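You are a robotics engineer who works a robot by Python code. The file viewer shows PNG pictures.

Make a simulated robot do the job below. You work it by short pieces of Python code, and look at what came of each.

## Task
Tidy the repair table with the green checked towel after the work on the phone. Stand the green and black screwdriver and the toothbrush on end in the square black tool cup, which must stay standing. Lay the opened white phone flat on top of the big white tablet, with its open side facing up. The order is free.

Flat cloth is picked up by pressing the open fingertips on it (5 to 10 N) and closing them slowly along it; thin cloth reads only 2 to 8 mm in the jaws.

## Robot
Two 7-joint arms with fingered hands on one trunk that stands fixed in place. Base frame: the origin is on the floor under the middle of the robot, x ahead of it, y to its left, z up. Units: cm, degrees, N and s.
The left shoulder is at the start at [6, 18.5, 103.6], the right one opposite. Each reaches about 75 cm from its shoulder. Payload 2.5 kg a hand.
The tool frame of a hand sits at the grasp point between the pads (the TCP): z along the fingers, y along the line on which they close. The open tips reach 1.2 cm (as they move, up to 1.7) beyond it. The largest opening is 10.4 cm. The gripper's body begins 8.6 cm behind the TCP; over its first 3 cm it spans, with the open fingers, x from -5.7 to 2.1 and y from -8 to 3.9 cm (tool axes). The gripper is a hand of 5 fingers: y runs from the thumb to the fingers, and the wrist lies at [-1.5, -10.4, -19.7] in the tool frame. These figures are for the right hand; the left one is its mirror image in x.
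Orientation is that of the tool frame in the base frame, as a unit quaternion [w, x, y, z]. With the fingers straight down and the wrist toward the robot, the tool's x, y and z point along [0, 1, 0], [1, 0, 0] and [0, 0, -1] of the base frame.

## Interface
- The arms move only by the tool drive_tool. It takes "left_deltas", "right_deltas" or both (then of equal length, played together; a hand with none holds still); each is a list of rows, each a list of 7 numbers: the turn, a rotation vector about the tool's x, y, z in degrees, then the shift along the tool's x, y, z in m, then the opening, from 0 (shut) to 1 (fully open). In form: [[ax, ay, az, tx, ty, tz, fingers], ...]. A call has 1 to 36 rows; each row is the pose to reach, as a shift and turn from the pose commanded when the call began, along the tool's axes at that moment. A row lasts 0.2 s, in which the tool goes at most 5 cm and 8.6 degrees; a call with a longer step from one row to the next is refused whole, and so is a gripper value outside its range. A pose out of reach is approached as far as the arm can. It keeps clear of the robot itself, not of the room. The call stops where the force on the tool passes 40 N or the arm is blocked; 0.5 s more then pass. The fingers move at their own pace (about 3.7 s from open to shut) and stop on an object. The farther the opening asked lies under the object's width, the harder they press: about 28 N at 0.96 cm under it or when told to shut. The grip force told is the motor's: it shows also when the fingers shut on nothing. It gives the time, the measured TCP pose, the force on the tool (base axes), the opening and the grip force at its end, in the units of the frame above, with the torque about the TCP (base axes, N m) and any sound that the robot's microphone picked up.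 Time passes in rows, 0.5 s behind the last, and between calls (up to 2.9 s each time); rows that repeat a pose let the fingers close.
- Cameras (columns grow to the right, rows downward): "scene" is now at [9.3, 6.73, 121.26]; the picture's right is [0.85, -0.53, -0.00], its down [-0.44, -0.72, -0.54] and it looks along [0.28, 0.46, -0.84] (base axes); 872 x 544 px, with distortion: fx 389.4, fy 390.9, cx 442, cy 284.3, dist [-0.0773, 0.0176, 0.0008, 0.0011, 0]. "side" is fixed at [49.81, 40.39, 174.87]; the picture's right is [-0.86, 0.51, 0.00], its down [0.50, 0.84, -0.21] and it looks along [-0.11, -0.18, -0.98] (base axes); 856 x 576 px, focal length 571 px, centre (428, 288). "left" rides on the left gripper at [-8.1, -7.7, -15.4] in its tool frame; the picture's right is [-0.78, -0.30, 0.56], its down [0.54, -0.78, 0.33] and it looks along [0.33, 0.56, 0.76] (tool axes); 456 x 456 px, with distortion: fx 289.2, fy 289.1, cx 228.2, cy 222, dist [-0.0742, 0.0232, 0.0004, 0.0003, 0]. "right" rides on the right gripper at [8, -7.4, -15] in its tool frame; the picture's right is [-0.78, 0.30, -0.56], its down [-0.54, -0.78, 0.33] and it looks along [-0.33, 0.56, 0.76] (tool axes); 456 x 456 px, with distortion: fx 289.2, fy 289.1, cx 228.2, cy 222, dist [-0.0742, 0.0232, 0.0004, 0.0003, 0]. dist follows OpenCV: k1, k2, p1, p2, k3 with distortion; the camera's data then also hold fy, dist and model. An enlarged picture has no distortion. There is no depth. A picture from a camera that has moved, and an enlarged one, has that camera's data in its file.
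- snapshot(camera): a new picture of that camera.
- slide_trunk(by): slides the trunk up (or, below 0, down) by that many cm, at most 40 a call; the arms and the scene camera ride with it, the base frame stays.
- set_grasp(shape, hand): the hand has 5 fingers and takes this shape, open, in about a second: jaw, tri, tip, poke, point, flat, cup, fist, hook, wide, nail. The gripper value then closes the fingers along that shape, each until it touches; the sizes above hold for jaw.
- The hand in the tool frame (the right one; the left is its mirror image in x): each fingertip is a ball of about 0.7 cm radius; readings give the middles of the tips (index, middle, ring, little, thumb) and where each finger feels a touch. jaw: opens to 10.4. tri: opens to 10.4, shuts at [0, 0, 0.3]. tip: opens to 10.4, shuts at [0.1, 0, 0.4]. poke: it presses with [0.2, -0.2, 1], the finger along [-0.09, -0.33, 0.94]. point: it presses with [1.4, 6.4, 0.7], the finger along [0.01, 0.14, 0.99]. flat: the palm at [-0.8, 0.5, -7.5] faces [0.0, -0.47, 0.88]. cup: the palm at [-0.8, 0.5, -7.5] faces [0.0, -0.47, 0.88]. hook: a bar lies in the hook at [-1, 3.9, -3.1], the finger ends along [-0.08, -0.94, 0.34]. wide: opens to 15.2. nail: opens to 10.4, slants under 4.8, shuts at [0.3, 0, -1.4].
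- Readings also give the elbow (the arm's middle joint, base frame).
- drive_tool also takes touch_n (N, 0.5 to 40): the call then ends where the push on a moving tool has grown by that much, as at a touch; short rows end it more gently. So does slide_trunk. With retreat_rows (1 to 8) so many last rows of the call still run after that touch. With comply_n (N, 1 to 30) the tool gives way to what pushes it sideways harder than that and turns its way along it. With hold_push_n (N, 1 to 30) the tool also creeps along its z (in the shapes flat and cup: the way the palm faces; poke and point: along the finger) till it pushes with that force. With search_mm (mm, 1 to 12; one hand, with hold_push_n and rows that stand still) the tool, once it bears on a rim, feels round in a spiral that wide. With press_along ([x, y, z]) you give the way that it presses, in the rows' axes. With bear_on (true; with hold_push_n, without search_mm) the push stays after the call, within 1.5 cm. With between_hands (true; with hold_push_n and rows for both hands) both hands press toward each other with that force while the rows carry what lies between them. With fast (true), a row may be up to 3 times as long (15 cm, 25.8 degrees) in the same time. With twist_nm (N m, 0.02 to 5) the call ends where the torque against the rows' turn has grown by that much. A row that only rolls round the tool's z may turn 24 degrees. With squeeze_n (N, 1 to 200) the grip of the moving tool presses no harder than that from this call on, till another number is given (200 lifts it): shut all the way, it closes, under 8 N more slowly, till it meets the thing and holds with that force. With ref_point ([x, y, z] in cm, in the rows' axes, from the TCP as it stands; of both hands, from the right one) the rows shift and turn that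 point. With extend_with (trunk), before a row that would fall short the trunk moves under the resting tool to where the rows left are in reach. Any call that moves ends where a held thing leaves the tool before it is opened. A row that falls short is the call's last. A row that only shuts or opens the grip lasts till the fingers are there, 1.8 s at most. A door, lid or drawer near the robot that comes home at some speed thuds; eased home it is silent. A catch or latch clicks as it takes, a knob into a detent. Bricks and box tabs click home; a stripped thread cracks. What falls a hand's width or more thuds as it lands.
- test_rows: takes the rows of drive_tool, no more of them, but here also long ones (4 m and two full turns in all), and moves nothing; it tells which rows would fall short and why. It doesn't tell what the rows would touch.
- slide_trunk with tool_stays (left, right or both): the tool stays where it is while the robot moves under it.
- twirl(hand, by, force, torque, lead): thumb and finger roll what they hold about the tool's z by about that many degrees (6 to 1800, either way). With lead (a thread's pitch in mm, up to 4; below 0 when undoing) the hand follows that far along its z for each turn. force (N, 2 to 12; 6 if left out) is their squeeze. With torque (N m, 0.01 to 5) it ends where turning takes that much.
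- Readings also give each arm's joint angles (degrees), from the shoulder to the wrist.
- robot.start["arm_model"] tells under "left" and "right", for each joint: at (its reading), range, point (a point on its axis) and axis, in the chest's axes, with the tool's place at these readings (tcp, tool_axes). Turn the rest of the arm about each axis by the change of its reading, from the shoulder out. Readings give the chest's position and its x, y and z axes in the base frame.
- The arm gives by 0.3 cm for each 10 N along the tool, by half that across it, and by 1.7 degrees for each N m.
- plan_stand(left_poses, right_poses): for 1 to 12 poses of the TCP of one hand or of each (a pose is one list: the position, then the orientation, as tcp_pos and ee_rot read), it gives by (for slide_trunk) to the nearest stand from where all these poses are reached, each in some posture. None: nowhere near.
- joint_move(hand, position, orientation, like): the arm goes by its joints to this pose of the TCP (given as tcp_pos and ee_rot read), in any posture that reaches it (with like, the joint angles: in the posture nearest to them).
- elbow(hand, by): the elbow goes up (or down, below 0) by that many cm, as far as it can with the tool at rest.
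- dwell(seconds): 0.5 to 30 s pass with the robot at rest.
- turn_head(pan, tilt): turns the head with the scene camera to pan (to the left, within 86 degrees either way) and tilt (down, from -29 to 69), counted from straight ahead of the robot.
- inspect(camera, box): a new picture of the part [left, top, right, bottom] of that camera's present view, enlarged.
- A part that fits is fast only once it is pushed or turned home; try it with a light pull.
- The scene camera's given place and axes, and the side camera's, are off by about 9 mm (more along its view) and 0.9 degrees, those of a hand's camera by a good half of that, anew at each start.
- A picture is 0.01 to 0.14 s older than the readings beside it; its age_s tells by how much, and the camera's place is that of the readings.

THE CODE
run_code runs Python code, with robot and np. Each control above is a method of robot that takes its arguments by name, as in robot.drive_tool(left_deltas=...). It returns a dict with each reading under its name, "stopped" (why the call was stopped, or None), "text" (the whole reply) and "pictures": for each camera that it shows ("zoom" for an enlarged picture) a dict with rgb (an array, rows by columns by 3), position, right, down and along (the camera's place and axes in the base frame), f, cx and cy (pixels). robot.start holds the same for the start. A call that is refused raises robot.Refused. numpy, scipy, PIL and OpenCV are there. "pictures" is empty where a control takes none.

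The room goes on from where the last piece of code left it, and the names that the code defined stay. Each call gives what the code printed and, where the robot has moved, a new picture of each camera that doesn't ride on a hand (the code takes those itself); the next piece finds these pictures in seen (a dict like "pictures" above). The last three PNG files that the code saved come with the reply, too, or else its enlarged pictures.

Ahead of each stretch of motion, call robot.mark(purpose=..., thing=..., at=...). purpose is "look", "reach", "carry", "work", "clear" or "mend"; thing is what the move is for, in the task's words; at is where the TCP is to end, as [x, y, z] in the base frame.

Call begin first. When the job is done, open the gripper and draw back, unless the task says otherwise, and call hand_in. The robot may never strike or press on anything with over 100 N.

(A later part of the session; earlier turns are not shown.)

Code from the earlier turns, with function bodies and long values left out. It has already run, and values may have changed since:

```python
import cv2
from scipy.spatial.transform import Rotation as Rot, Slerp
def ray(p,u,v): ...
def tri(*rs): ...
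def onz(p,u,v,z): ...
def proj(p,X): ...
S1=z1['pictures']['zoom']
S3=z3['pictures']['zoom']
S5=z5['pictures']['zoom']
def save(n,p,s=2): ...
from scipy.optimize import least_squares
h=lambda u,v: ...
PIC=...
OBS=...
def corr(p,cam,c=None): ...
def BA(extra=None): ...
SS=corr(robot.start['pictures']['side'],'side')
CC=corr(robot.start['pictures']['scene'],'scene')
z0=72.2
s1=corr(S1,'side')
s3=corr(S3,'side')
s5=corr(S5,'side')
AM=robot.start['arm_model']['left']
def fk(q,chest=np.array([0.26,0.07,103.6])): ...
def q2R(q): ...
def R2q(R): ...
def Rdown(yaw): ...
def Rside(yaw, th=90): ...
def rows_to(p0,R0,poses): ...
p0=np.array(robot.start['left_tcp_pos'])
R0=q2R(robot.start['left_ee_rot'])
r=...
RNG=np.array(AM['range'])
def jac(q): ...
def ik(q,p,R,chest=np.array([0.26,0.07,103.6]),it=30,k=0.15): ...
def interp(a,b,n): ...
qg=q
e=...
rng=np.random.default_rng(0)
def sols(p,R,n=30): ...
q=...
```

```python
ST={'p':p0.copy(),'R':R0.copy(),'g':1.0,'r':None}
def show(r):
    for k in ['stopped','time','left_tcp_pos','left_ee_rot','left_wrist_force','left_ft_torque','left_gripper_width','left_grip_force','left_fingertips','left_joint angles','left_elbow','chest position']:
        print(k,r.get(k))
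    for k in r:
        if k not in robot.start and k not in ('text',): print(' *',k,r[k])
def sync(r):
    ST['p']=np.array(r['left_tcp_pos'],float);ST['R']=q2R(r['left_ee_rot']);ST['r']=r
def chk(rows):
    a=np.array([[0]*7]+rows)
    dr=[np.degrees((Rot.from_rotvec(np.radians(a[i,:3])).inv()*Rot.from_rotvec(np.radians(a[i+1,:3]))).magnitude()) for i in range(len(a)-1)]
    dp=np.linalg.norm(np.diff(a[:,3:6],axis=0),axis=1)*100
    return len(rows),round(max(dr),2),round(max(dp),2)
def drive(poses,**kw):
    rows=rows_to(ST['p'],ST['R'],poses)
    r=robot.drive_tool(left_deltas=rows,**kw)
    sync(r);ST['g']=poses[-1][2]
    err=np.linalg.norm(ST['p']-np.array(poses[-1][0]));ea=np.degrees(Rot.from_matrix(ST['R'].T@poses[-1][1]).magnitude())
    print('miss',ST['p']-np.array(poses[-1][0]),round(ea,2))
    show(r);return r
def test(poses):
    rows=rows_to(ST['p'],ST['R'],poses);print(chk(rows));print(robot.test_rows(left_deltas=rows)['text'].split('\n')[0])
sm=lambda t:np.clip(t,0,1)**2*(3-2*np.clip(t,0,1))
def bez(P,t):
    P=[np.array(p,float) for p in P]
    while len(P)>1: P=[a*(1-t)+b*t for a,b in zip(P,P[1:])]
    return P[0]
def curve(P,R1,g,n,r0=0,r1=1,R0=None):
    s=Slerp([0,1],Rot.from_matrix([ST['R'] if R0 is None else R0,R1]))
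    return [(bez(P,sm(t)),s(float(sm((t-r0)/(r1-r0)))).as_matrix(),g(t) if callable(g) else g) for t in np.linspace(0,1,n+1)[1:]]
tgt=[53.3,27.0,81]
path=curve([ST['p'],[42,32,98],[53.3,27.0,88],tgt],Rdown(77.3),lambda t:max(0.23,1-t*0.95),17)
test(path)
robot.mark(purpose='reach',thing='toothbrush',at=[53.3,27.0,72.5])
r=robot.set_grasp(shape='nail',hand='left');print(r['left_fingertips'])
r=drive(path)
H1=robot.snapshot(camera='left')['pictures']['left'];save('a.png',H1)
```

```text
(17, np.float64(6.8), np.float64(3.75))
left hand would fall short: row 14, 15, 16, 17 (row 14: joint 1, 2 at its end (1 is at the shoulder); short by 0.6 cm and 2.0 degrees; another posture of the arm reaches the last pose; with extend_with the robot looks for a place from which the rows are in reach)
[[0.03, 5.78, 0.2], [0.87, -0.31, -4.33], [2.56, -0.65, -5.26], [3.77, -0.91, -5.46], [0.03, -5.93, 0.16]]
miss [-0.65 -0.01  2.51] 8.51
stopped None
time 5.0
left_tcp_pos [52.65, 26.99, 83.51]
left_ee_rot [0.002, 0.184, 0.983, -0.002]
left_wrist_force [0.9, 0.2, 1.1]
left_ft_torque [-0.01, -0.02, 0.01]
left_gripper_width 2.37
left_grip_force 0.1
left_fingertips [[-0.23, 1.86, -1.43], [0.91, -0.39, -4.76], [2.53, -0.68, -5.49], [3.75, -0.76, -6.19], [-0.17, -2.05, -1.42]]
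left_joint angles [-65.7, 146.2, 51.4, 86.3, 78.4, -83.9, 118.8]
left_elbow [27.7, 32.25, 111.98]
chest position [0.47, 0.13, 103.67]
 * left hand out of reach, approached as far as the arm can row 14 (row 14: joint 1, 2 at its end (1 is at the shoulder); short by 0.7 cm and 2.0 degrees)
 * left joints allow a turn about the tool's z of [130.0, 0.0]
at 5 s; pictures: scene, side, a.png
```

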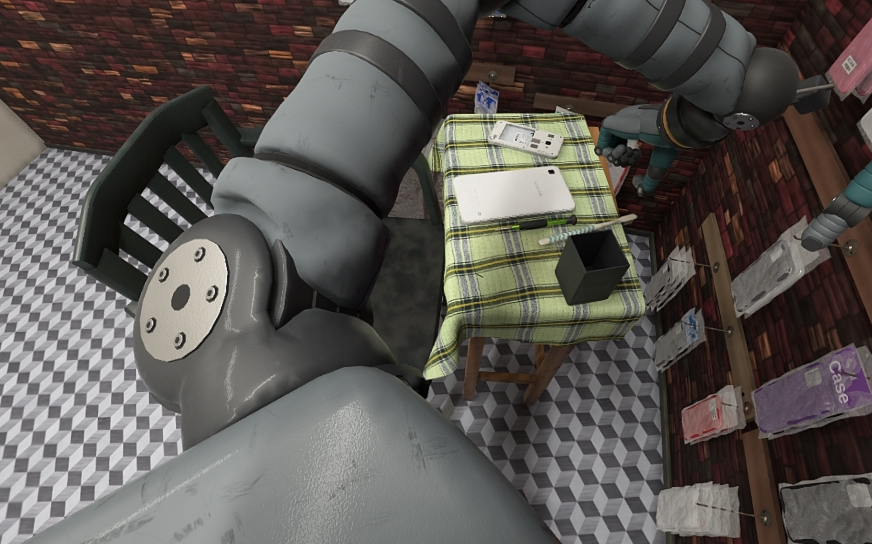

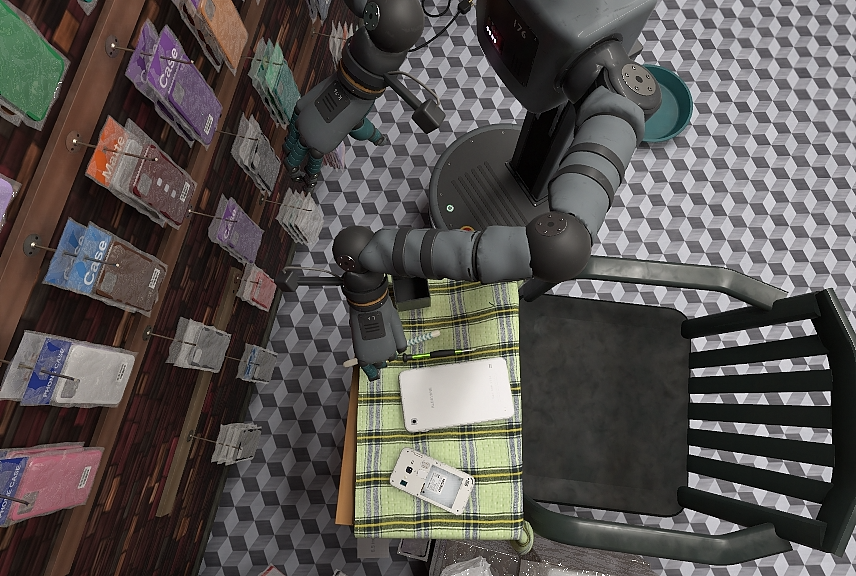

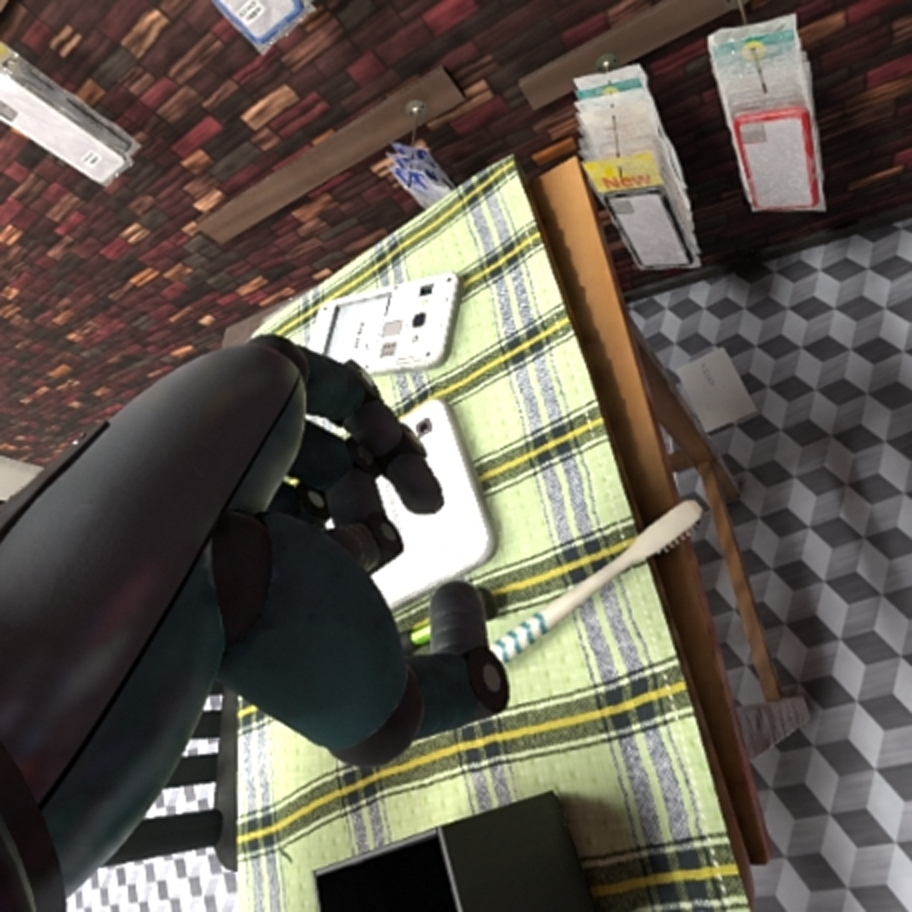

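```python
qn=np.array(r['left_joint angles']);ch=np.array(r['chest position'])
print(fk(qn,ch)[0])
for d in (12,14,16,18,20,22):
    q,e=ik(qn,[53.3,27,71.0],Rdown(77.3),chest=ch-[0,0,d],it=200,k=0.1)
    print(d,q.round(1),round(e,2),fk(q,ch-[0,0,d])[2][3])
H1a=robot.inspect(camera='left',box=[200,200,380,380])['pictures']['zoom']
H1b=robot.inspect(camera='left',box=[140,110,260,230])['pictures']['zoom']
H1c=robot.inspect(camera='left',box=[120,276,300,456])['pictures']['zoom']
save('a.png',H1a);save('b.png',H1b);save('c.png',H1c)
```

```text
[52.63 26.93 83.96]
12 [-66.  147.   49.6  78.4  83.6 -85.3 122.6] 3.29 [ 28.19  31.85 100.15]
14 [-66.  147.   51.9  78.2  83.5 -88.2 120.7] 2.55 [28.19 31.81 98.22]
16 [-64.3 147.   52.4  77.9  84.7 -90.  118.9] 2.55 [27.93 31.8  96.89]
18 [-62.1 147.   53.   77.2  85.9 -91.8 117. ] 2.59 [27.57 31.78 95.71]
20 [-60.2 147.   53.8  76.1  86.8 -93.7 115. ] 2.71 [27.22 31.77 94.44]
22 [-58.5 147.   54.8  74.7  87.5 -95.7 112.8] 2.9 [26.88 31.75 93.1 ]
at 5 s; pictures: a.png, b.png, c.png
```

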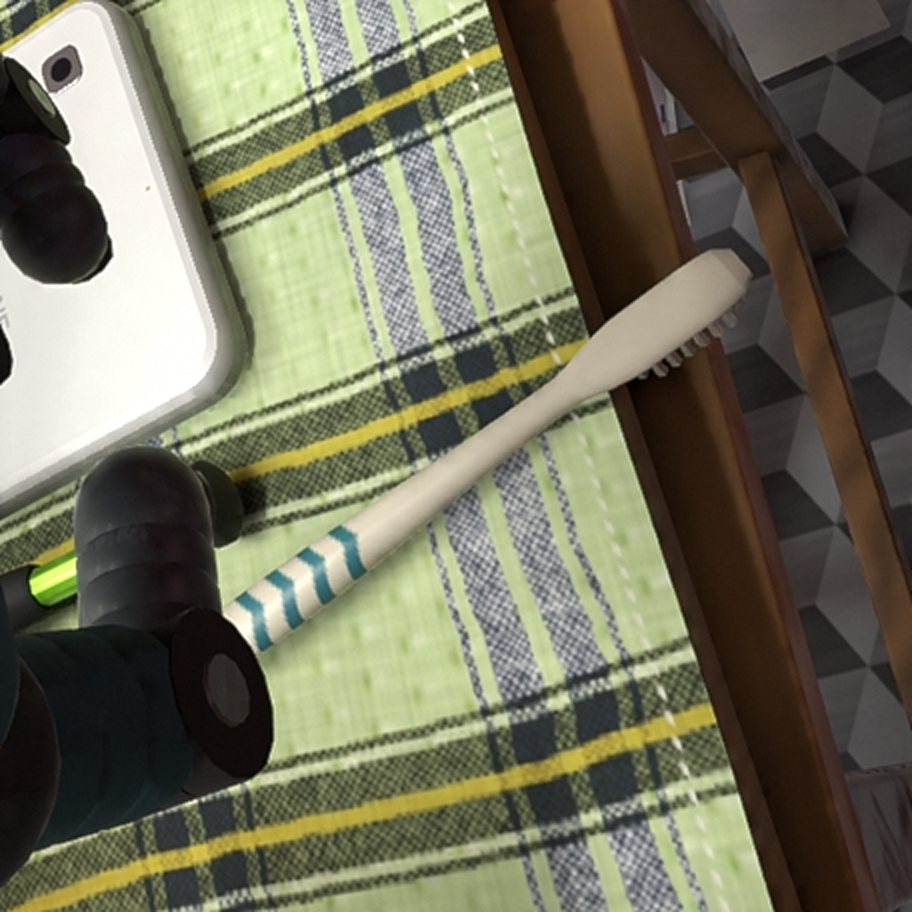

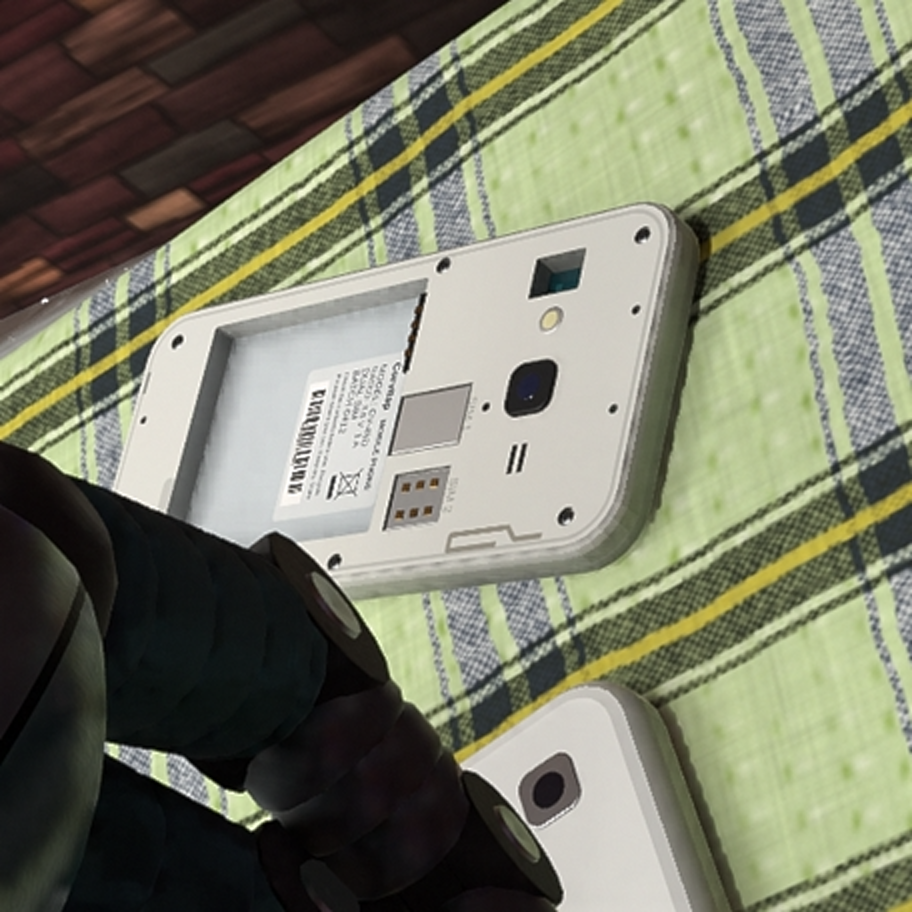

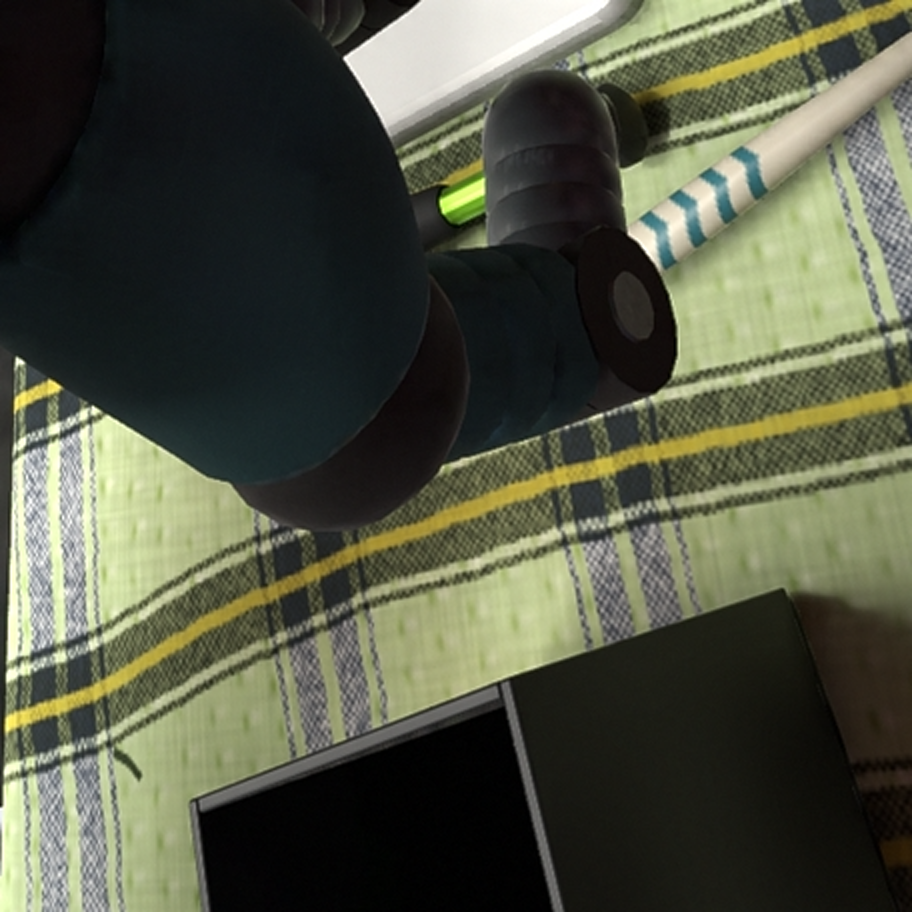

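```python
PIC.update({'H1a':(H1a,'left'),'H1b':(H1b,'left'),'H1c':(H1c,'left')})
OBS['tb head']['H1a']=h(739,264);OBS['tcam']['H1a']=h(61,70);OBS['tcam']['H1b']=h(549,790);OBS['tmic']['H1a']=h(148,188)
OBS['ps1']['H1b']=h(177,342);OBS['ps3']['H1b']=h(335,561);OBS['ps4']['H1b']=h(567,516);OBS['ps5']['H1b']=h(643,234);OBS['ps6']['H1b']=h(444,265)
OBS['cup d']['H1c']=h(509,681);OBS['cup c']['H1c']=h(191,800);OBS['thr1']['H1c']=h(140,778);OBS['thr2']['H1c']=h(116,751)
PT=BA()
def ikb(q,p,R,chest,m=1.0):
    def f(x):
        t,Rc,J=jac(x)
        return np.r_[np.array(p)-chest-t,20*Rot.from_matrix(R@Rc.T).as_rotvec(),1e-4*(x-q)]
    s=least_squares(f,np.clip(q,RNG[:,0]+m+.01,RNG[:,1]-m-.01),bounds=(RNG[:,0]+m,RNG[:,1]-m))
    return s.x,np.linalg.norm(s.fun[:6])
for x in (52,53):
  for yw in (70,73,77):
    print(x,yw,[round(ikb(qn,[x,27.2,71.0],Rdown(yw),ch-[0,0,d])[1],2) for d in (12,14,16,18,20)])
qb,e=ikb(np.array([80,36,-85,80,50,-105,115.]),[53,27,80],Rdown(77),ch)
print(qb,e)
for t in np.linspace(0,1,6): print(fk(qn*(1-t)+qb*t,ch)[0])
```

```text
side [ 0.09  0.01 -0.08 -0.01 -0.36  0.23]
scene [ 0.47  0.76  0.04 -0.38 -0.14  0.24]
left [ 0.07 -0.17  0.39 -0.01  0.04  0.07]
right [-0.28  0.18 -1.45  0.08 -0.61 -0.03]
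cup a [43.66 16.86 81.48] [0.11 0.1  0.26]
cup b [38.29 19.02 81.43] [0.11 0.09 0.25]
cup c [40.46 24.5  81.41] [0.1  0.08 0.24]
cup d [45.9  22.32 81.4 ] [0.1  0.09 0.24]
tb head [59.14 25.53 73.36] [0.1  0.09 0.29]
tb end [41.51 29.52 73.79] [0.1  0.08 0.27]
sd tip [37.56 35.42 73.34] [0.09 0.08 0.26]
slots [37.02 39.16 73.88] [0.09 0.08 0.27]
tcam [53.32 40.47 73.98] [0.08 0.08 0.27]
tdot1 [38.91 46.99 73.87] [0.09 0.09 0.28]
tdot2 [38.57 46.49 73.86] [0.09 0.09 0.27]
tmic [52.8  36.19 73.96] [0.08 0.08 0.27]
ps1 [54.48 56.72 73.75] [0.09 0.11 0.28]
ps2 [50.31 53.33 73.74] [0.09 0.1  0.29]
ps3 [53.51 48.36 73.77] [0.08 0.09 0.28]
ps4 [56.82 44.21 73.79] [0.08 0.09 0.28]
ps5 [61.42 46.99 73.86] [0.09 0.11 0.28]
ps6 [58.96 51.07 73.78] [0.08 0.11 0.28]
thr1 [30.89 29.36 72.85] [0.11 0.09 0.26]
thr2 [30.5  30.21 72.87] [0.11 0.09 0.26]
cost 22.16493397906236 172
52 70 [np.float64(0.19), np.float64(0.0), np.float64(0.0), np.float64(0.0), np.float64(0.0)]
52 73 [np.float64(0.53), np.float64(0.08), np.float64(0.0), np.float64(0.0), np.float64(0.0)]
52 77 [np.float64(0.98), np.float64(0.54), np.float64(0.18), np.float64(0.0), np.float64(0.0)]
53 70 [np.float64(0.7), np.float64(0.25), np.float64(0.0), np.float64(0.0), np.float64(0.0)]
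53 73 [np.float64(1.05), np.float64(0.6), np.float64(0.24), np.float64(0.0), np.float64(0.0)]
53 77 [np.float64(1.5), np.float64(1.06), np.float64(0.71), np.float64(0.46), np.float64(0.3)]
[  81.27   36.27  -84.66   78.7    50.09 -106.04  114.72] 8.773814879568754e-08
[52.63 26.93 83.96]
[44.15 52.19 93.54]
[31.43 60.95 86.56]
[31.63 53.67 73.81]
[42.05 39.3  70.66]
[53. 27. 80.]
at 5 s; pictures: none, as the robot has not moved
```

```python
z0=72.85
for x in (52,52.5):
  for yw in (68.8,73,76):
    print(x,yw,[float(round(ikb(qn,[x,27.1,72.1],Rdown(yw),ch-[0,0,d])[1],2)) for d in (12,14,16,18,20,22,24,26,28)])
h1a=corr(H1a,'left');s1=corr(S1,'side')
for uv in [(355,548),(400,516),(440,487),(480,457),(545,408)]: print(onz(h1a,*h(*uv),z0+.6))
for uv in [(248,384),(225,392),(160,414)]: print(onz(s1,*uv,z0+.6))
Z=robot.inspect(camera='scene',box=[580,60,790,210])['pictures']['zoom']
def overlay(p,cam,lines,col=(255,0,0),s=1):
    im=cv2.resize(p['rgb'],None,fx=s,fy=s,interpolation=cv2.INTER_CUBIC).copy()
    im=(255*(im/255.)**0.7).astype(np.uint8)
    for L in lines:
        uv=(proj(corr(p,cam),L)+.5)*s-.5
        if len(uv)==1: cv2.circle(im,tuple(uv[0].round().astype(int).tolist()),3,col,1)
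        else: cv2.polylines(im,[uv.round().astype(np.int32)],False,col,1,cv2.LINE_AA)
    return im
rim=np.array([PT['cup '+k] for k in 'abcda'])
cupL=[rim]+[np.array([c,[c[0],c[1],z0]]) for c in rim[:4]]
def virt(lines,p,R): return [ST['p']+(ST['R']@R.T@(np.array(L)-p).T).T for L in lines]
VL=virt(cupL,np.array([52.4,27.1,72.1]),Rdown(74))
tips=[[ST['p']+ST['R']@np.array(t)] for t in ST['r']['left_fingertips']]
save('a.png',overlay(Z,'scene',VL+tips),1)
save('b.png',overlay(H1,'left',VL+tips,s=2),1)
RR2=robot.snapshot(camera='right')['pictures']['right']
save('c.png',overlay(RR2,'right',VL+tips,s=2),1)
```

```text
52 68.8 [0.0, 0.0, 0.0, 0.0, 0.0, 0.0, 0.0, 0.0, 0.0]
52 73 [0.31, 0.0, 0.0, 0.0, 0.0, 0.0, 0.0, 0.0, 0.0]
52 76 [0.65, 0.25, 0.0, 0.0, 0.0, 0.0, 0.0, 0.0, 0.24]
52.5 68.8 [0.08, 0.0, 0.0, 0.0, 0.0, 0.0, 0.0, 0.0, 0.0]
52.5 73 [0.57, 0.17, 0.0, 0.0, 0.0, 0.0, 0.0, 0.0, 0.09]
52.5 76 [0.91, 0.51, 0.22, 0.01, 0.0, 0.0, 0.0, 0.17, 0.47]
[50.7  27.45 73.45]
[51.75 27.2  73.45]
[52.67 26.98 73.45]
[53.58 26.78 73.45]
[55.05 26.47 73.45]
[51.   27.4  73.45]
[52.1  27.17 73.45]
[55.19 26.5  73.45]
at 5 s; pictures: a.png, b.png, c.png
```

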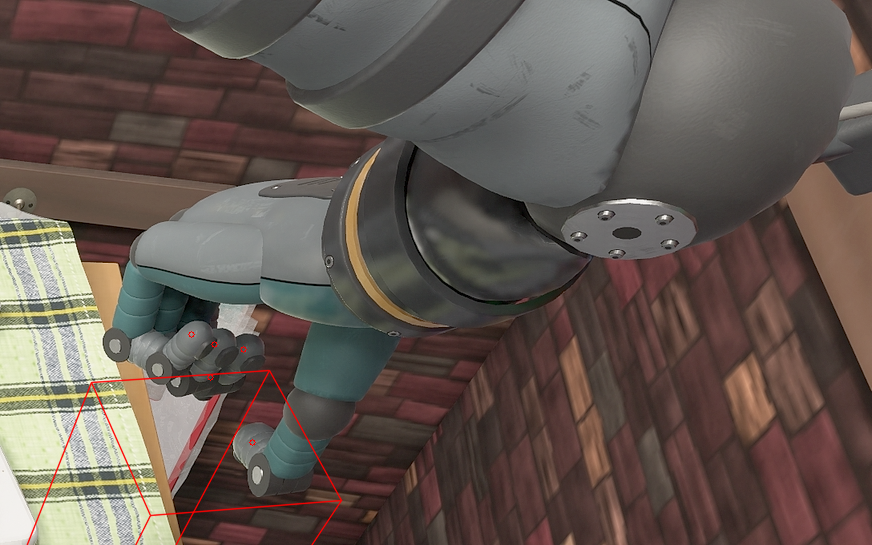

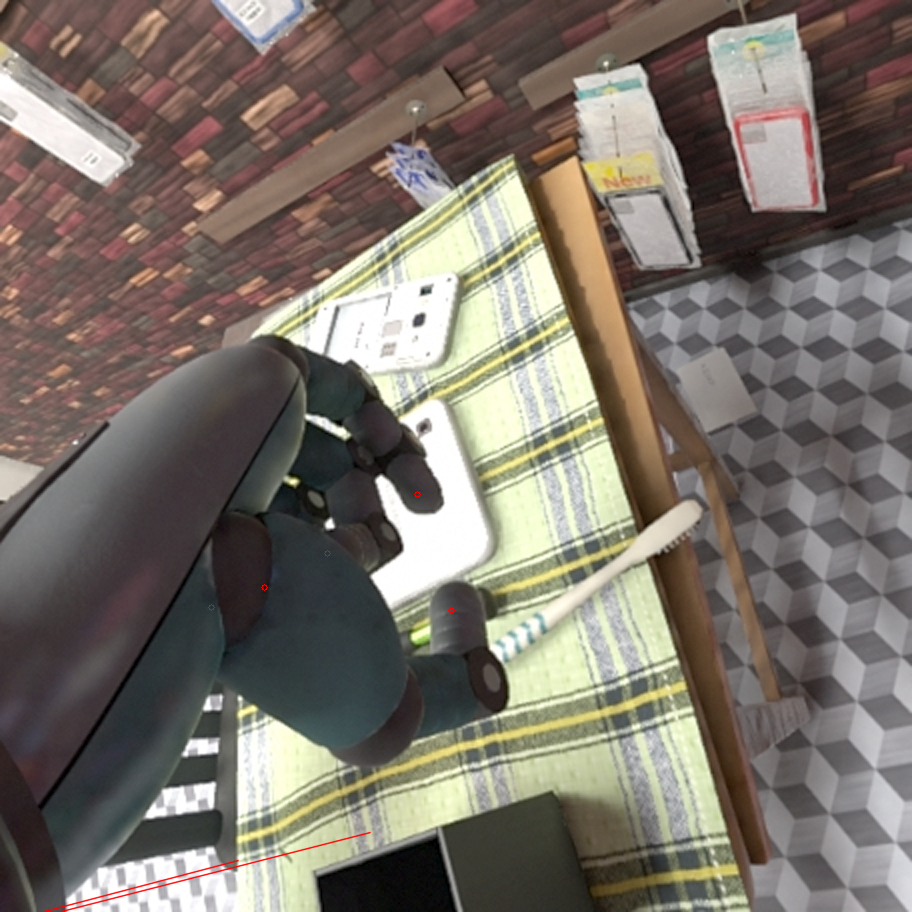

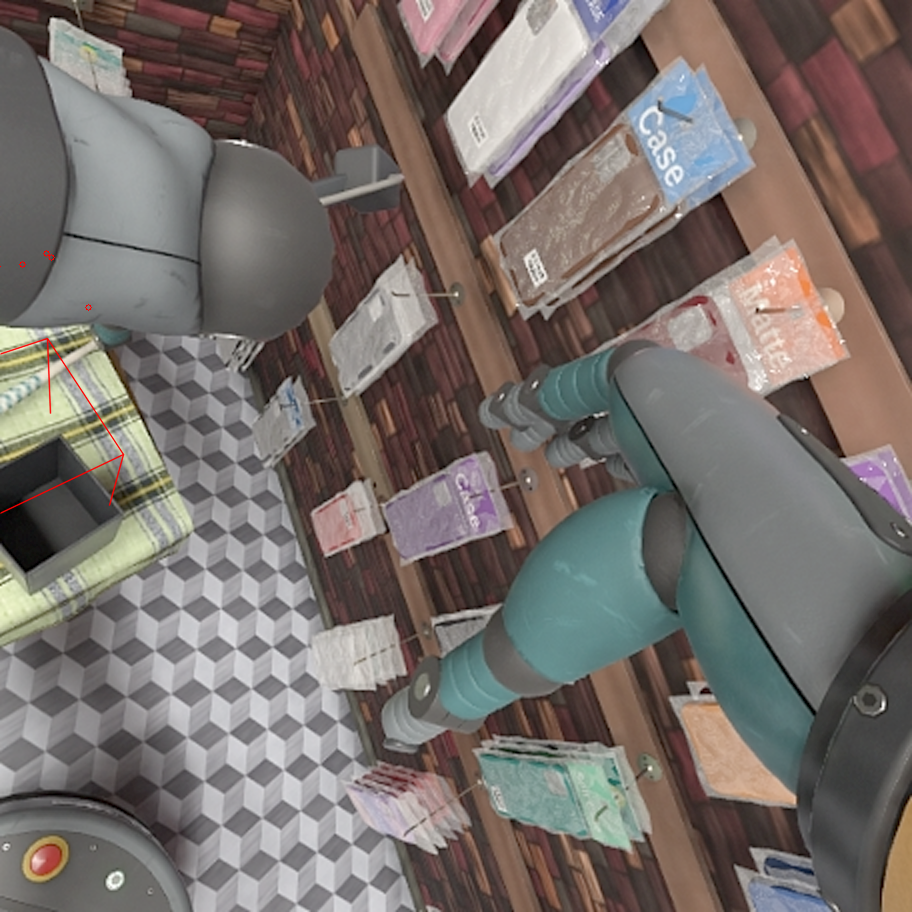

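```python
robot.mark(purpose='reach',thing='toothbrush',at=[52.1,27.2,72.2])
r=robot.slide_trunk(by=-17,tool_stays='left');sync(r);show(r);print(r['right_tcp_pos'],r['right_wrist_force'])
G=np.array([52.13,27.23,73.1]);RG=Rdown(75)
path=curve([ST['p'],G+[0,0,6],G+[0,0,3],G],RG,0.21,8,r0=0.1,r1=0.9)
test(path+[(G-[0,0,1.3],RG,.2)])
for yw in (45,23,0):
    test([path[3],path[-1],(G+[0,0,5],RG,.1)]+curve([G+[0,0,5],[52,28,94],[42.5,20.6,96]],Rside(yw),.1,20,R0=RG)+[([42.5,20.6,z],Rside(yw),.1) for z in (92,88,84)])
```

```text
stopped None
time 7.9
left_tcp_pos [52.82, 27.14, 83.63]
left_ee_rot [0.002, 0.184, 0.983, -0.002]
left_wrist_force [-0.4, 0.5, 0.6]
left_ft_torque [0.0, 0.0, -0.05]
left_gripper_width 2.41
left_grip_force 0.0
left_fingertips [[-0.23, 1.86, -1.43], [0.91, -0.39, -4.76], [2.53, -0.68, -5.49], [3.75, -0.76, -6.19], [-0.17, -2.05, -1.42]]
left_joint angles [-58.2, 146.4, 73.5, 73.7, 77.4, -107.3, 98.4]
left_elbow [26.13, 31.78, 98.77]
chest position [0.27, 0.14, 86.61]
[42.95, 6.23, 86.29] [-0.3, 0.1, -1.0]
(9, np.float64(1.41), np.float64(1.95))
every row is in reach
(26, np.float64(7.01), np.float64(5.87))
left hand would fall short: row 21, 22, 23, 24, 25, 26 (row 21: joint 4 at its end (1 is at the shoulder); short by 0.3 cm and 1.0 degrees; the last pose is in reach with the trunk moved by 10.0 cm; with extend_with the robot looks for a place from which the rows are in reach)
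(26, np.float64(7.56), np.float64(5.87))
every row is in reach
(26, np.float64(8.35), np.float64(5.87))
every row is in reach
at 8 s; pictures: scene, side
```

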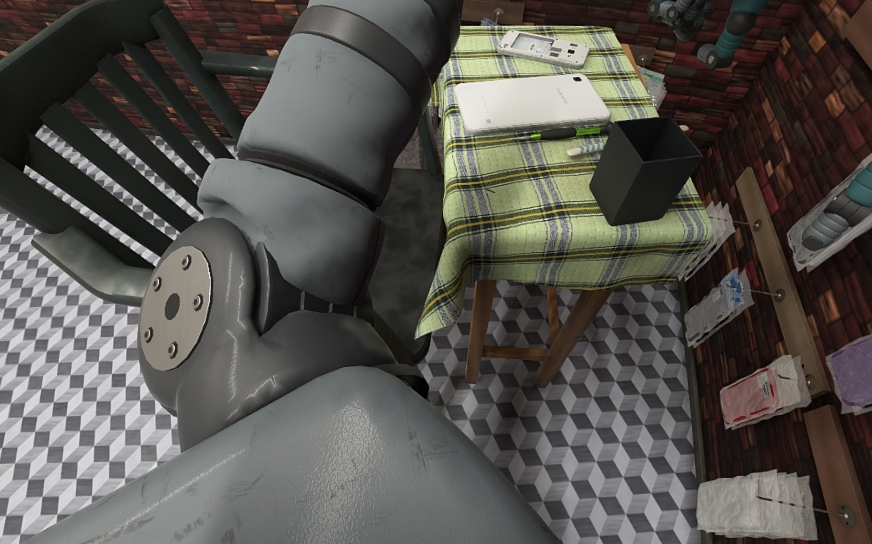

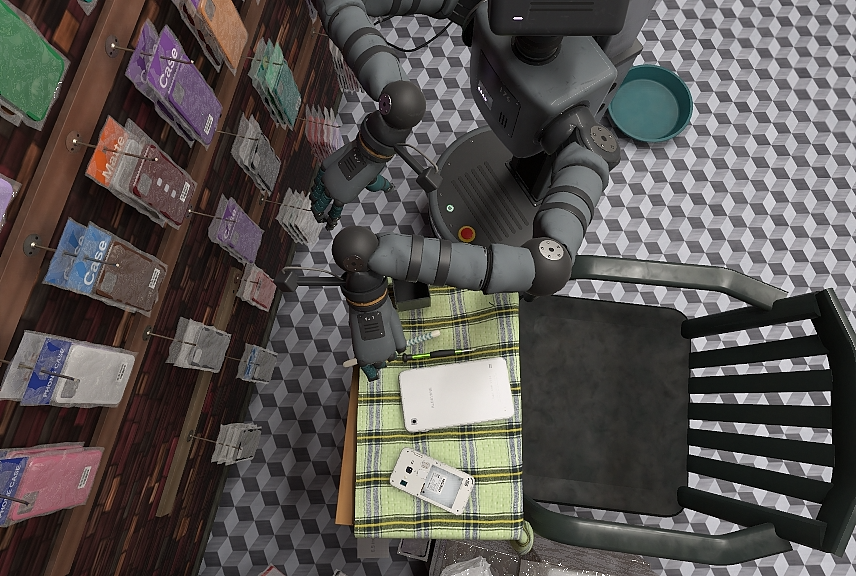

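```python
G=np.array([52.13,27.23,72.9])
path=curve([ST['p'],G+[0,0,6],G+[0,0,3],G],RG,0.23,8,r0=0.1,r1=0.9)
r=drive(path)
H2=robot.inspect(camera='left',box=[150,180,350,380])['pictures']['zoom']
def tipsW(): return [[ST['p']+ST['R']@np.array(t)] for t in ST['r']['left_fingertips']]
print(tipsW())
T=tipsW()
save('a.png',overlay(H2,'left',[np.array([[47,28.28,73.45],[55.19,26.46,73.45]]),np.array([[*T[0][0][:2],73.45],[*T[4][0][:2],73.45]])]+T,s=2),1)
```

```text
miss [-0.18 -0.17  0.1 ] 0.49
stopped None
time 9.7
left_tcp_pos [51.95, 27.06, 73.0]
left_ee_rot [-0.004, 0.132, 0.991, 0.0]
left_wrist_force [-0.2, 0.6, -0.9]
left_ft_torque [0.0, 0.04, -0.02]
left_gripper_width 2.41
left_grip_force 0.0
left_fingertips [[-0.23, 1.86, -1.43], [0.91, -0.39, -4.76], [2.53, -0.68, -5.49], [3.75, -0.76, -6.19], [-0.17, -2.05, -1.42]]
left_joint angles [-61.3, 146.2, 58.0, 82.8, 82.3, -95.9, 116.1]
left_elbow [27.03, 32.21, 96.7]
chest position [0.36, 0.15, 86.41]
 * left joints allow a turn about the tool's z of [160.0, 0.0]
[[array([52.67, 28.79, 74.43])], [array([51.01, 26.92, 77.77])], [array([49.37, 27.06, 78.51])], [array([48.18, 27.3 , 79.22])], [array([51.59, 25.04, 74.42])]]
at 10 s; pictures: scene, side, a.png
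```

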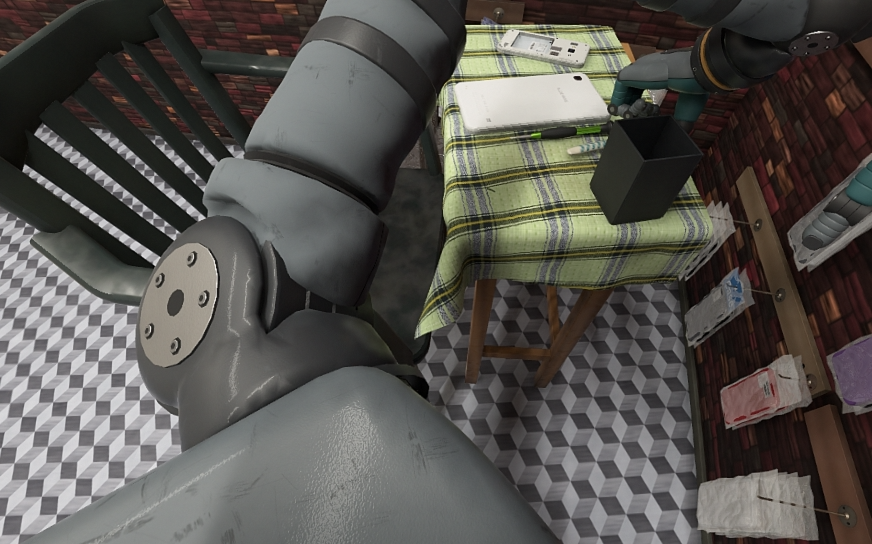

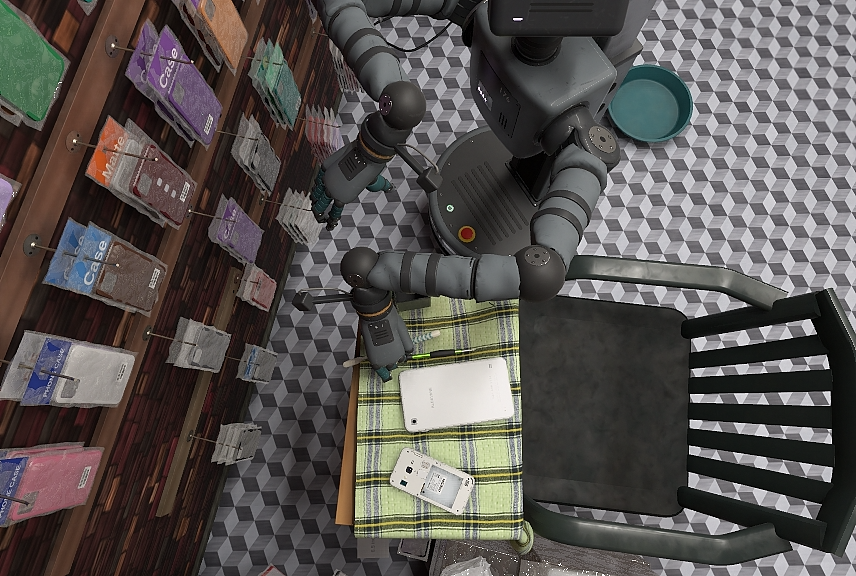

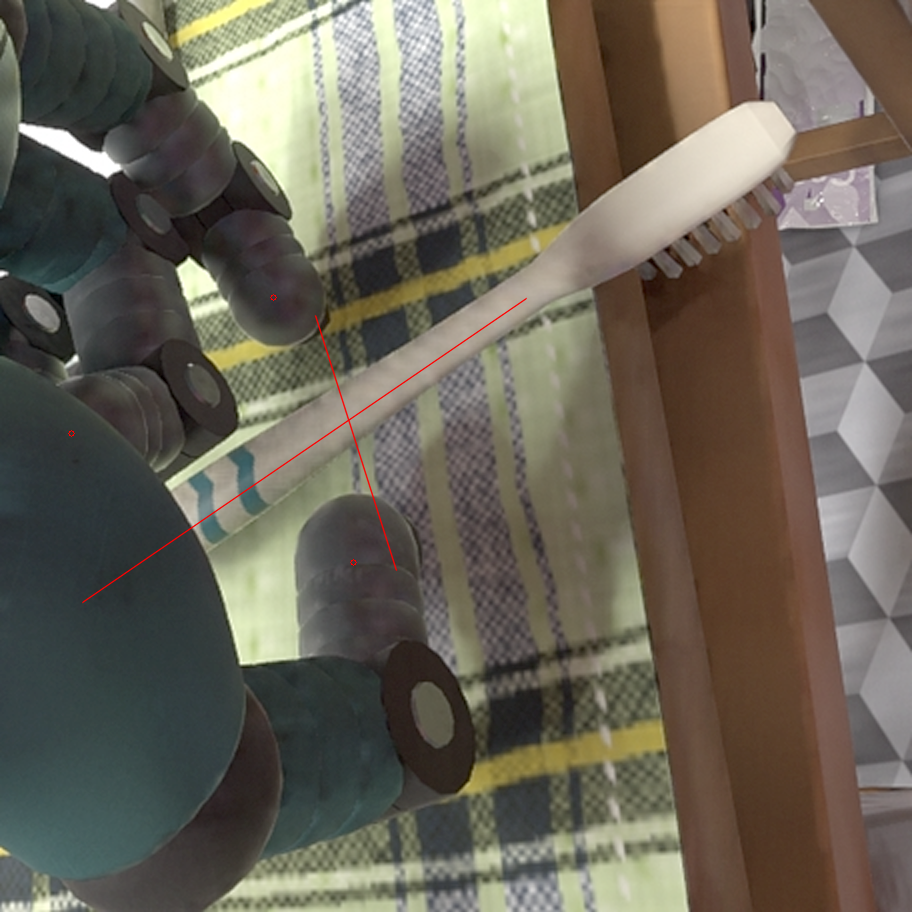

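```python
def raw(rows,**kw):
    r=robot.drive_tool(left_deltas=[[float(x) for x in a] for a in rows],**kw);sync(r);show(r);return r
r=raw([[0,0,0,-0.001,0.003,z/100,0.23] for z in (0.4,0.65,0.85,1.05,1.25,1.45,1.65)],touch_n=3)
print(r['text'])
```

```text
stopped stopped in row 3 (left hand): the force on the tool changed by as much as was asked; the commanded pose now lies on the row's line, as far along as the tool got
time 10.9
left_tcp_pos [52.13, 27.35, 72.39]
left_ee_rot [-0.004, 0.132, 0.991, 0.0]
left_wrist_force [0.2, -0.8, 0.8]
left_ft_torque [-0.03, -0.05, -0.01]
left_gripper_width 2.42
left_grip_force 0.1
left_fingertips [[-0.23, 1.86, -1.43], [0.91, -0.39, -4.76], [2.53, -0.68, -5.49], [3.75, -0.76, -6.19], [-0.17, -2.05, -1.42]]
left_joint angles [-61.9, 146.1, 57.6, 82.6, 82.0, -95.1, 116.1]
left_elbow [26.92, 32.21, 96.89]
chest position [0.35, 0.14, 86.41]
 * left joints allow a turn about the tool's z of [150.0, 0.0]
 * stopped in row 3 (left hand) the force on the tool changed by as much as was asked; the commanded pose now lies on the row's line, as far along as the tool got
time: 10.9
left_tcp_pos: [52.13, 27.35, 72.39]
left_ee_rot: [-0.004, 0.132, 0.991, 0.0]
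left_wrist_force: [0.2, -0.8, 0.8]
left_ft_torque: [-0.03, -0.05, -0.01]
left_gripper_width: 2.42
left_grip_force: 0.1
left_shape: nail
left_fingertips: [[-0.23, 1.86, -1.43], [0.91, -0.39, -4.76], [2.53, -0.68, -5.49], [3.75, -0.76, -6.19], [-0.17, -2.05, -1.42]]
left_joint angles: [-61.9, 146.1, 57.6, 82.6, 82.0, -95.1, 116.1]
left_elbow: [26.92, 32.21, 96.89]
right_tcp_pos: [42.86, 6.17, 86.15]
right_ee_rot: [0.0, 0.707, 0.707, -0.002]
right_wrist_force: [0.5, 0.5, -0.2]
right_ft_torque: [0.01, 0.01, -0.03]
right_gripper_width: 10.4
right_grip_force: 0.0
right_shape: jaw
right_fingertips: [[0.55, 5.79, 0.34], [-1.08, 5.93, 0.34], [-2.85, 5.92, -0.01], [-4.31, 5.74, -1.94], [-0.02, -5.91, 0.19]]
right_joint angles: [119.5, 7.6, -81.3, 90.3, -97.5, 97.7, -98.5]
right_elbow: [29.31, -20.44, 100.14]
left joints allow a turn about the tool's z of: [150.0, 0.0]
trunk travel left (down, up): [-42.0, 43.0]
chest position: [0.35, 0.14, 86.41]
chest axes: [[1.0, 0.0, -0.0041], [0.0, 1.0, -0.0012], [0.0041, 0.0012, 1.0]]
head pan, tilt: [58.2, 57.4]
stopped in row 3 (left hand): the force on the tool changed by as much as was asked; the commanded pose now lies on the row's line, as far along as the tool got
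at 11 s; pictures: scene, side
```

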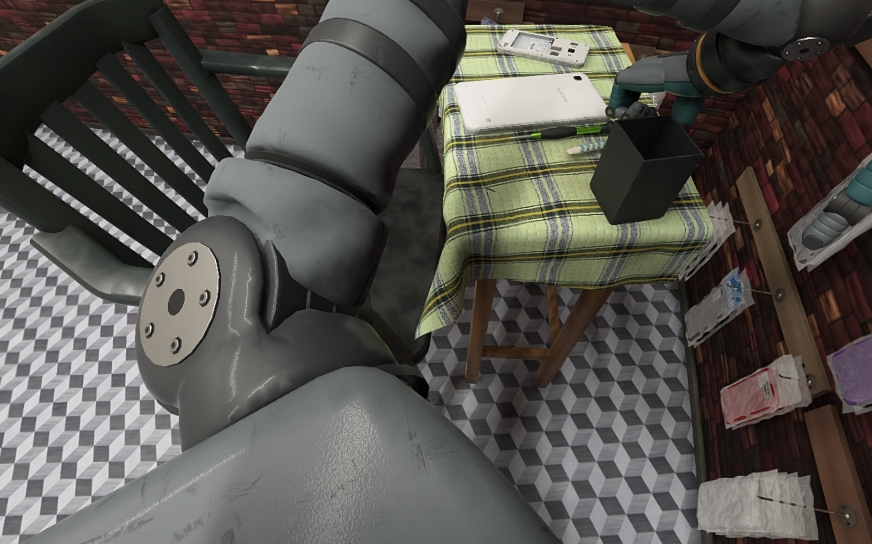

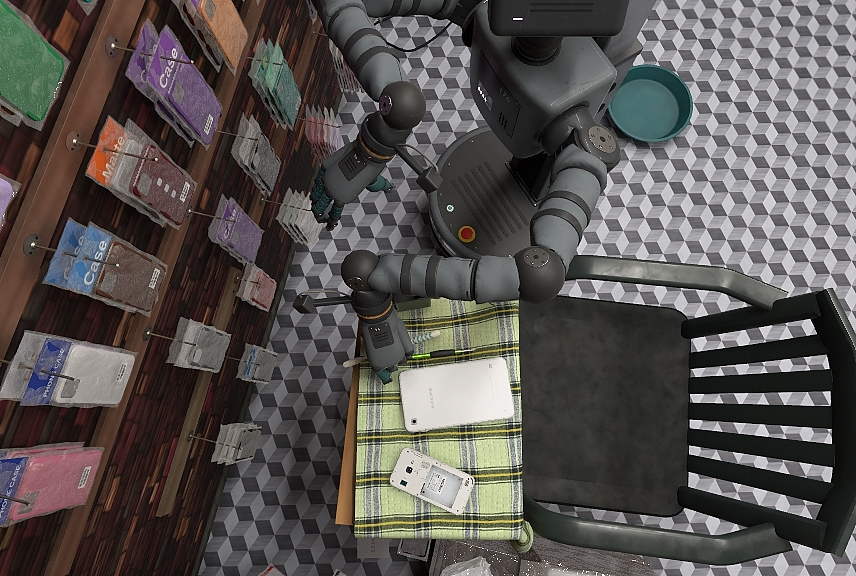

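```python
r=raw([[0,0,0,0,0,0,0.23]]*2+[[0,0,0,0,0,0,0]]*3,hold_push_n=3,squeeze_n=10)
print(r['text'])
H3=robot.inspect(camera='left',box=[150,180,350,380])['pictures']['zoom']
save('a.png',overlay(H3,'left',tipsW(),s=2),1)
```

```text
stopped None
time 14.4
left_tcp_pos [52.04, 27.48, 72.34]
left_ee_rot [-0.002, 0.131, 0.991, 0.002]
left_wrist_force [0.5, 1.9, 1.8]
left_ft_torque [0.06, 0.0, 0.02]
left_gripper_width 0.55
left_grip_force 9.7
left_fingertips [[-0.25, 1.1, -1.43], [0.91, -0.39, -5.53], [2.53, -0.73, -6.25], [3.58, -0.83, -6.81], [-0.21, -0.62, -1.61]]
left_joint angles [-61.8, 146.1, 57.4, 82.7, 81.9, -95.0, 116.4]
left_elbow [26.92, 32.21, 96.89]
chest position [0.34, 0.16, 86.41]
 * left_mean force [-0.22, 1.06, 2.88]
 * left_touch [[-0.23, 0.64, -1.2], None, None, None, [-0.17, -0.12, -1.28]]
 * right_mean force [0.03, 0.04, -0.04]
 * left joints allow a turn about the tool's z of [150.0, 0.0]
time: 14.4
left_tcp_pos: [52.04, 27.48, 72.34]
left_ee_rot: [-0.002, 0.131, 0.991, 0.002]
left_wrist_force: [0.5, 1.9, 1.8]
left_mean force: [-0.22, 1.06, 2.88]
left_ft_torque: [0.06, 0.0, 0.02]
left_gripper_width: 0.55
left_grip_force: 9.7
left_shape: nail
left_fingertips: [[-0.25, 1.1, -1.43], [0.91, -0.39, -5.53], [2.53, -0.73, -6.25], [3.58, -0.83, -6.81], [-0.21, -0.62, -1.61]]
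left_touch: [[-0.23, 0.64, -1.2], -, -, -, [-0.17, -0.12, -1.28]]
left_joint angles: [-61.8, 146.1, 57.4, 82.7, 81.9, -95.0, 116.4]
left_elbow: [26.92, 32.21, 96.89]
right_tcp_pos: [42.85, 6.18, 86.16]
right_ee_rot: [0.0, 0.707, 0.707, -0.002]
right_wrist_force: [-0.5, -0.5, 0.8]
right_mean force: [0.03, 0.04, -0.04]
right_ft_torque: [-0.02, -0.01, -0.01]
right_gripper_width: 10.4
right_grip_force: 0.1
right_shape: jaw
right_fingertips: [[0.55, 5.79, 0.34], [-1.08, 5.93, 0.34], [-2.85, 5.92, -0.01], [-4.31, 5.74, -1.94], [-0.02, -5.91, 0.19]]
right_joint angles: [119.5, 7.7, -81.3, 90.3, -97.5, 97.7, -98.5]
right_elbow: [29.31, -20.44, 100.14]
left joints allow a turn about the tool's z of: [150.0, 0.0]
trunk travel left (down, up): [-42.0, 43.0]
chest position: [0.34, 0.16, 86.41]
chest axes: [[1.0, 0.0001, -0.0039], [-0.0001, 1.0, -0.0014], [0.0039, 0.0014, 1.0]]
head pan, tilt: [58.2, 57.4]
at 14 s; pictures: scene, side, a.png
```

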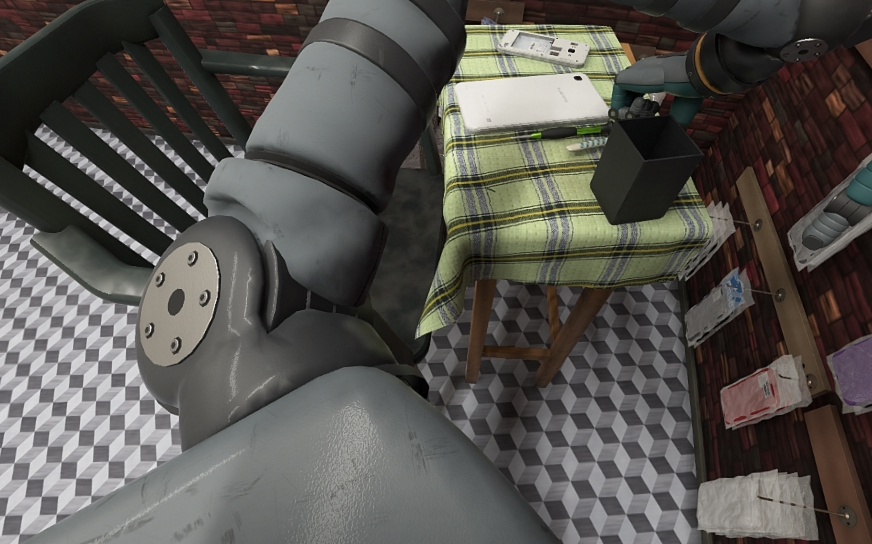

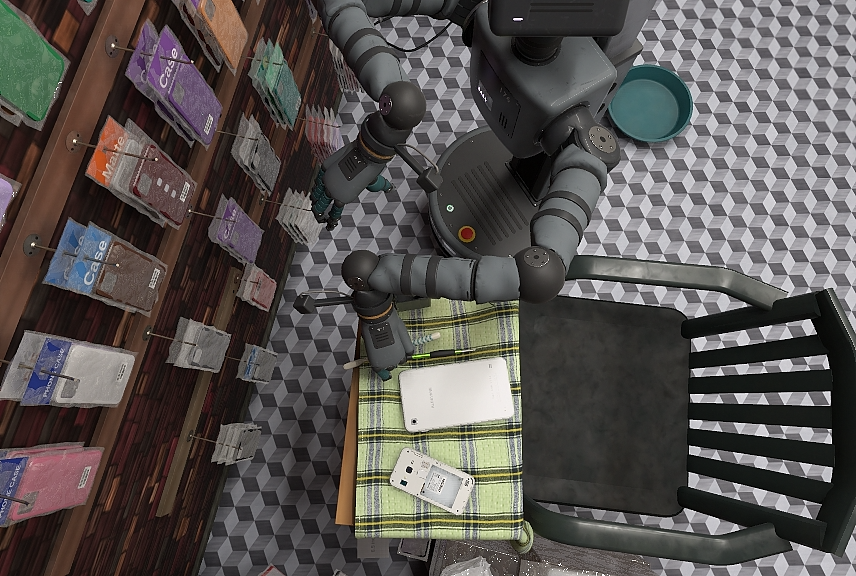

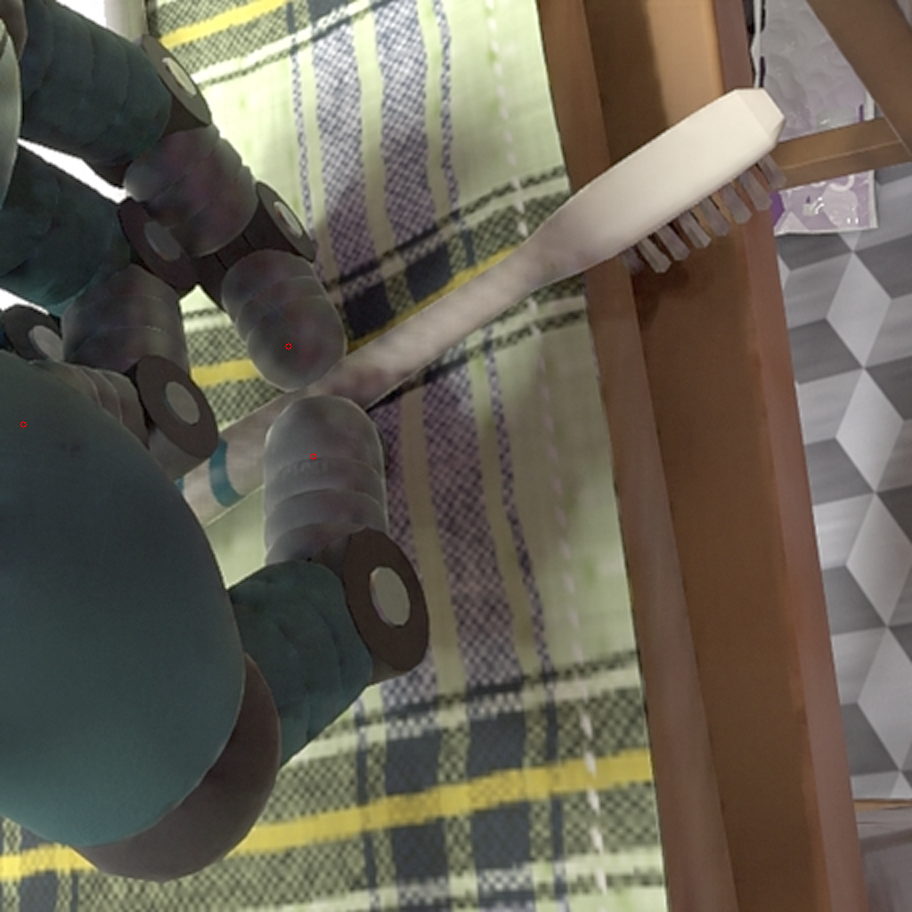

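```python
H4=robot.inspect(camera='left',box=[190,230,290,330])['pictures']['zoom']
save('a.png',overlay(H4,'left',[],s=2),1)
H5=robot.snapshot(camera='left')['pictures']['left'];save('b.png',overlay(H5,'left',[],s=2),1)
S6=robot.inspect(camera='side',box=[325,250,545,400])['pictures']['zoom'];save('c.png',S6,1)
```

```text
at 14 s; pictures: a.png, b.png, c.png
```

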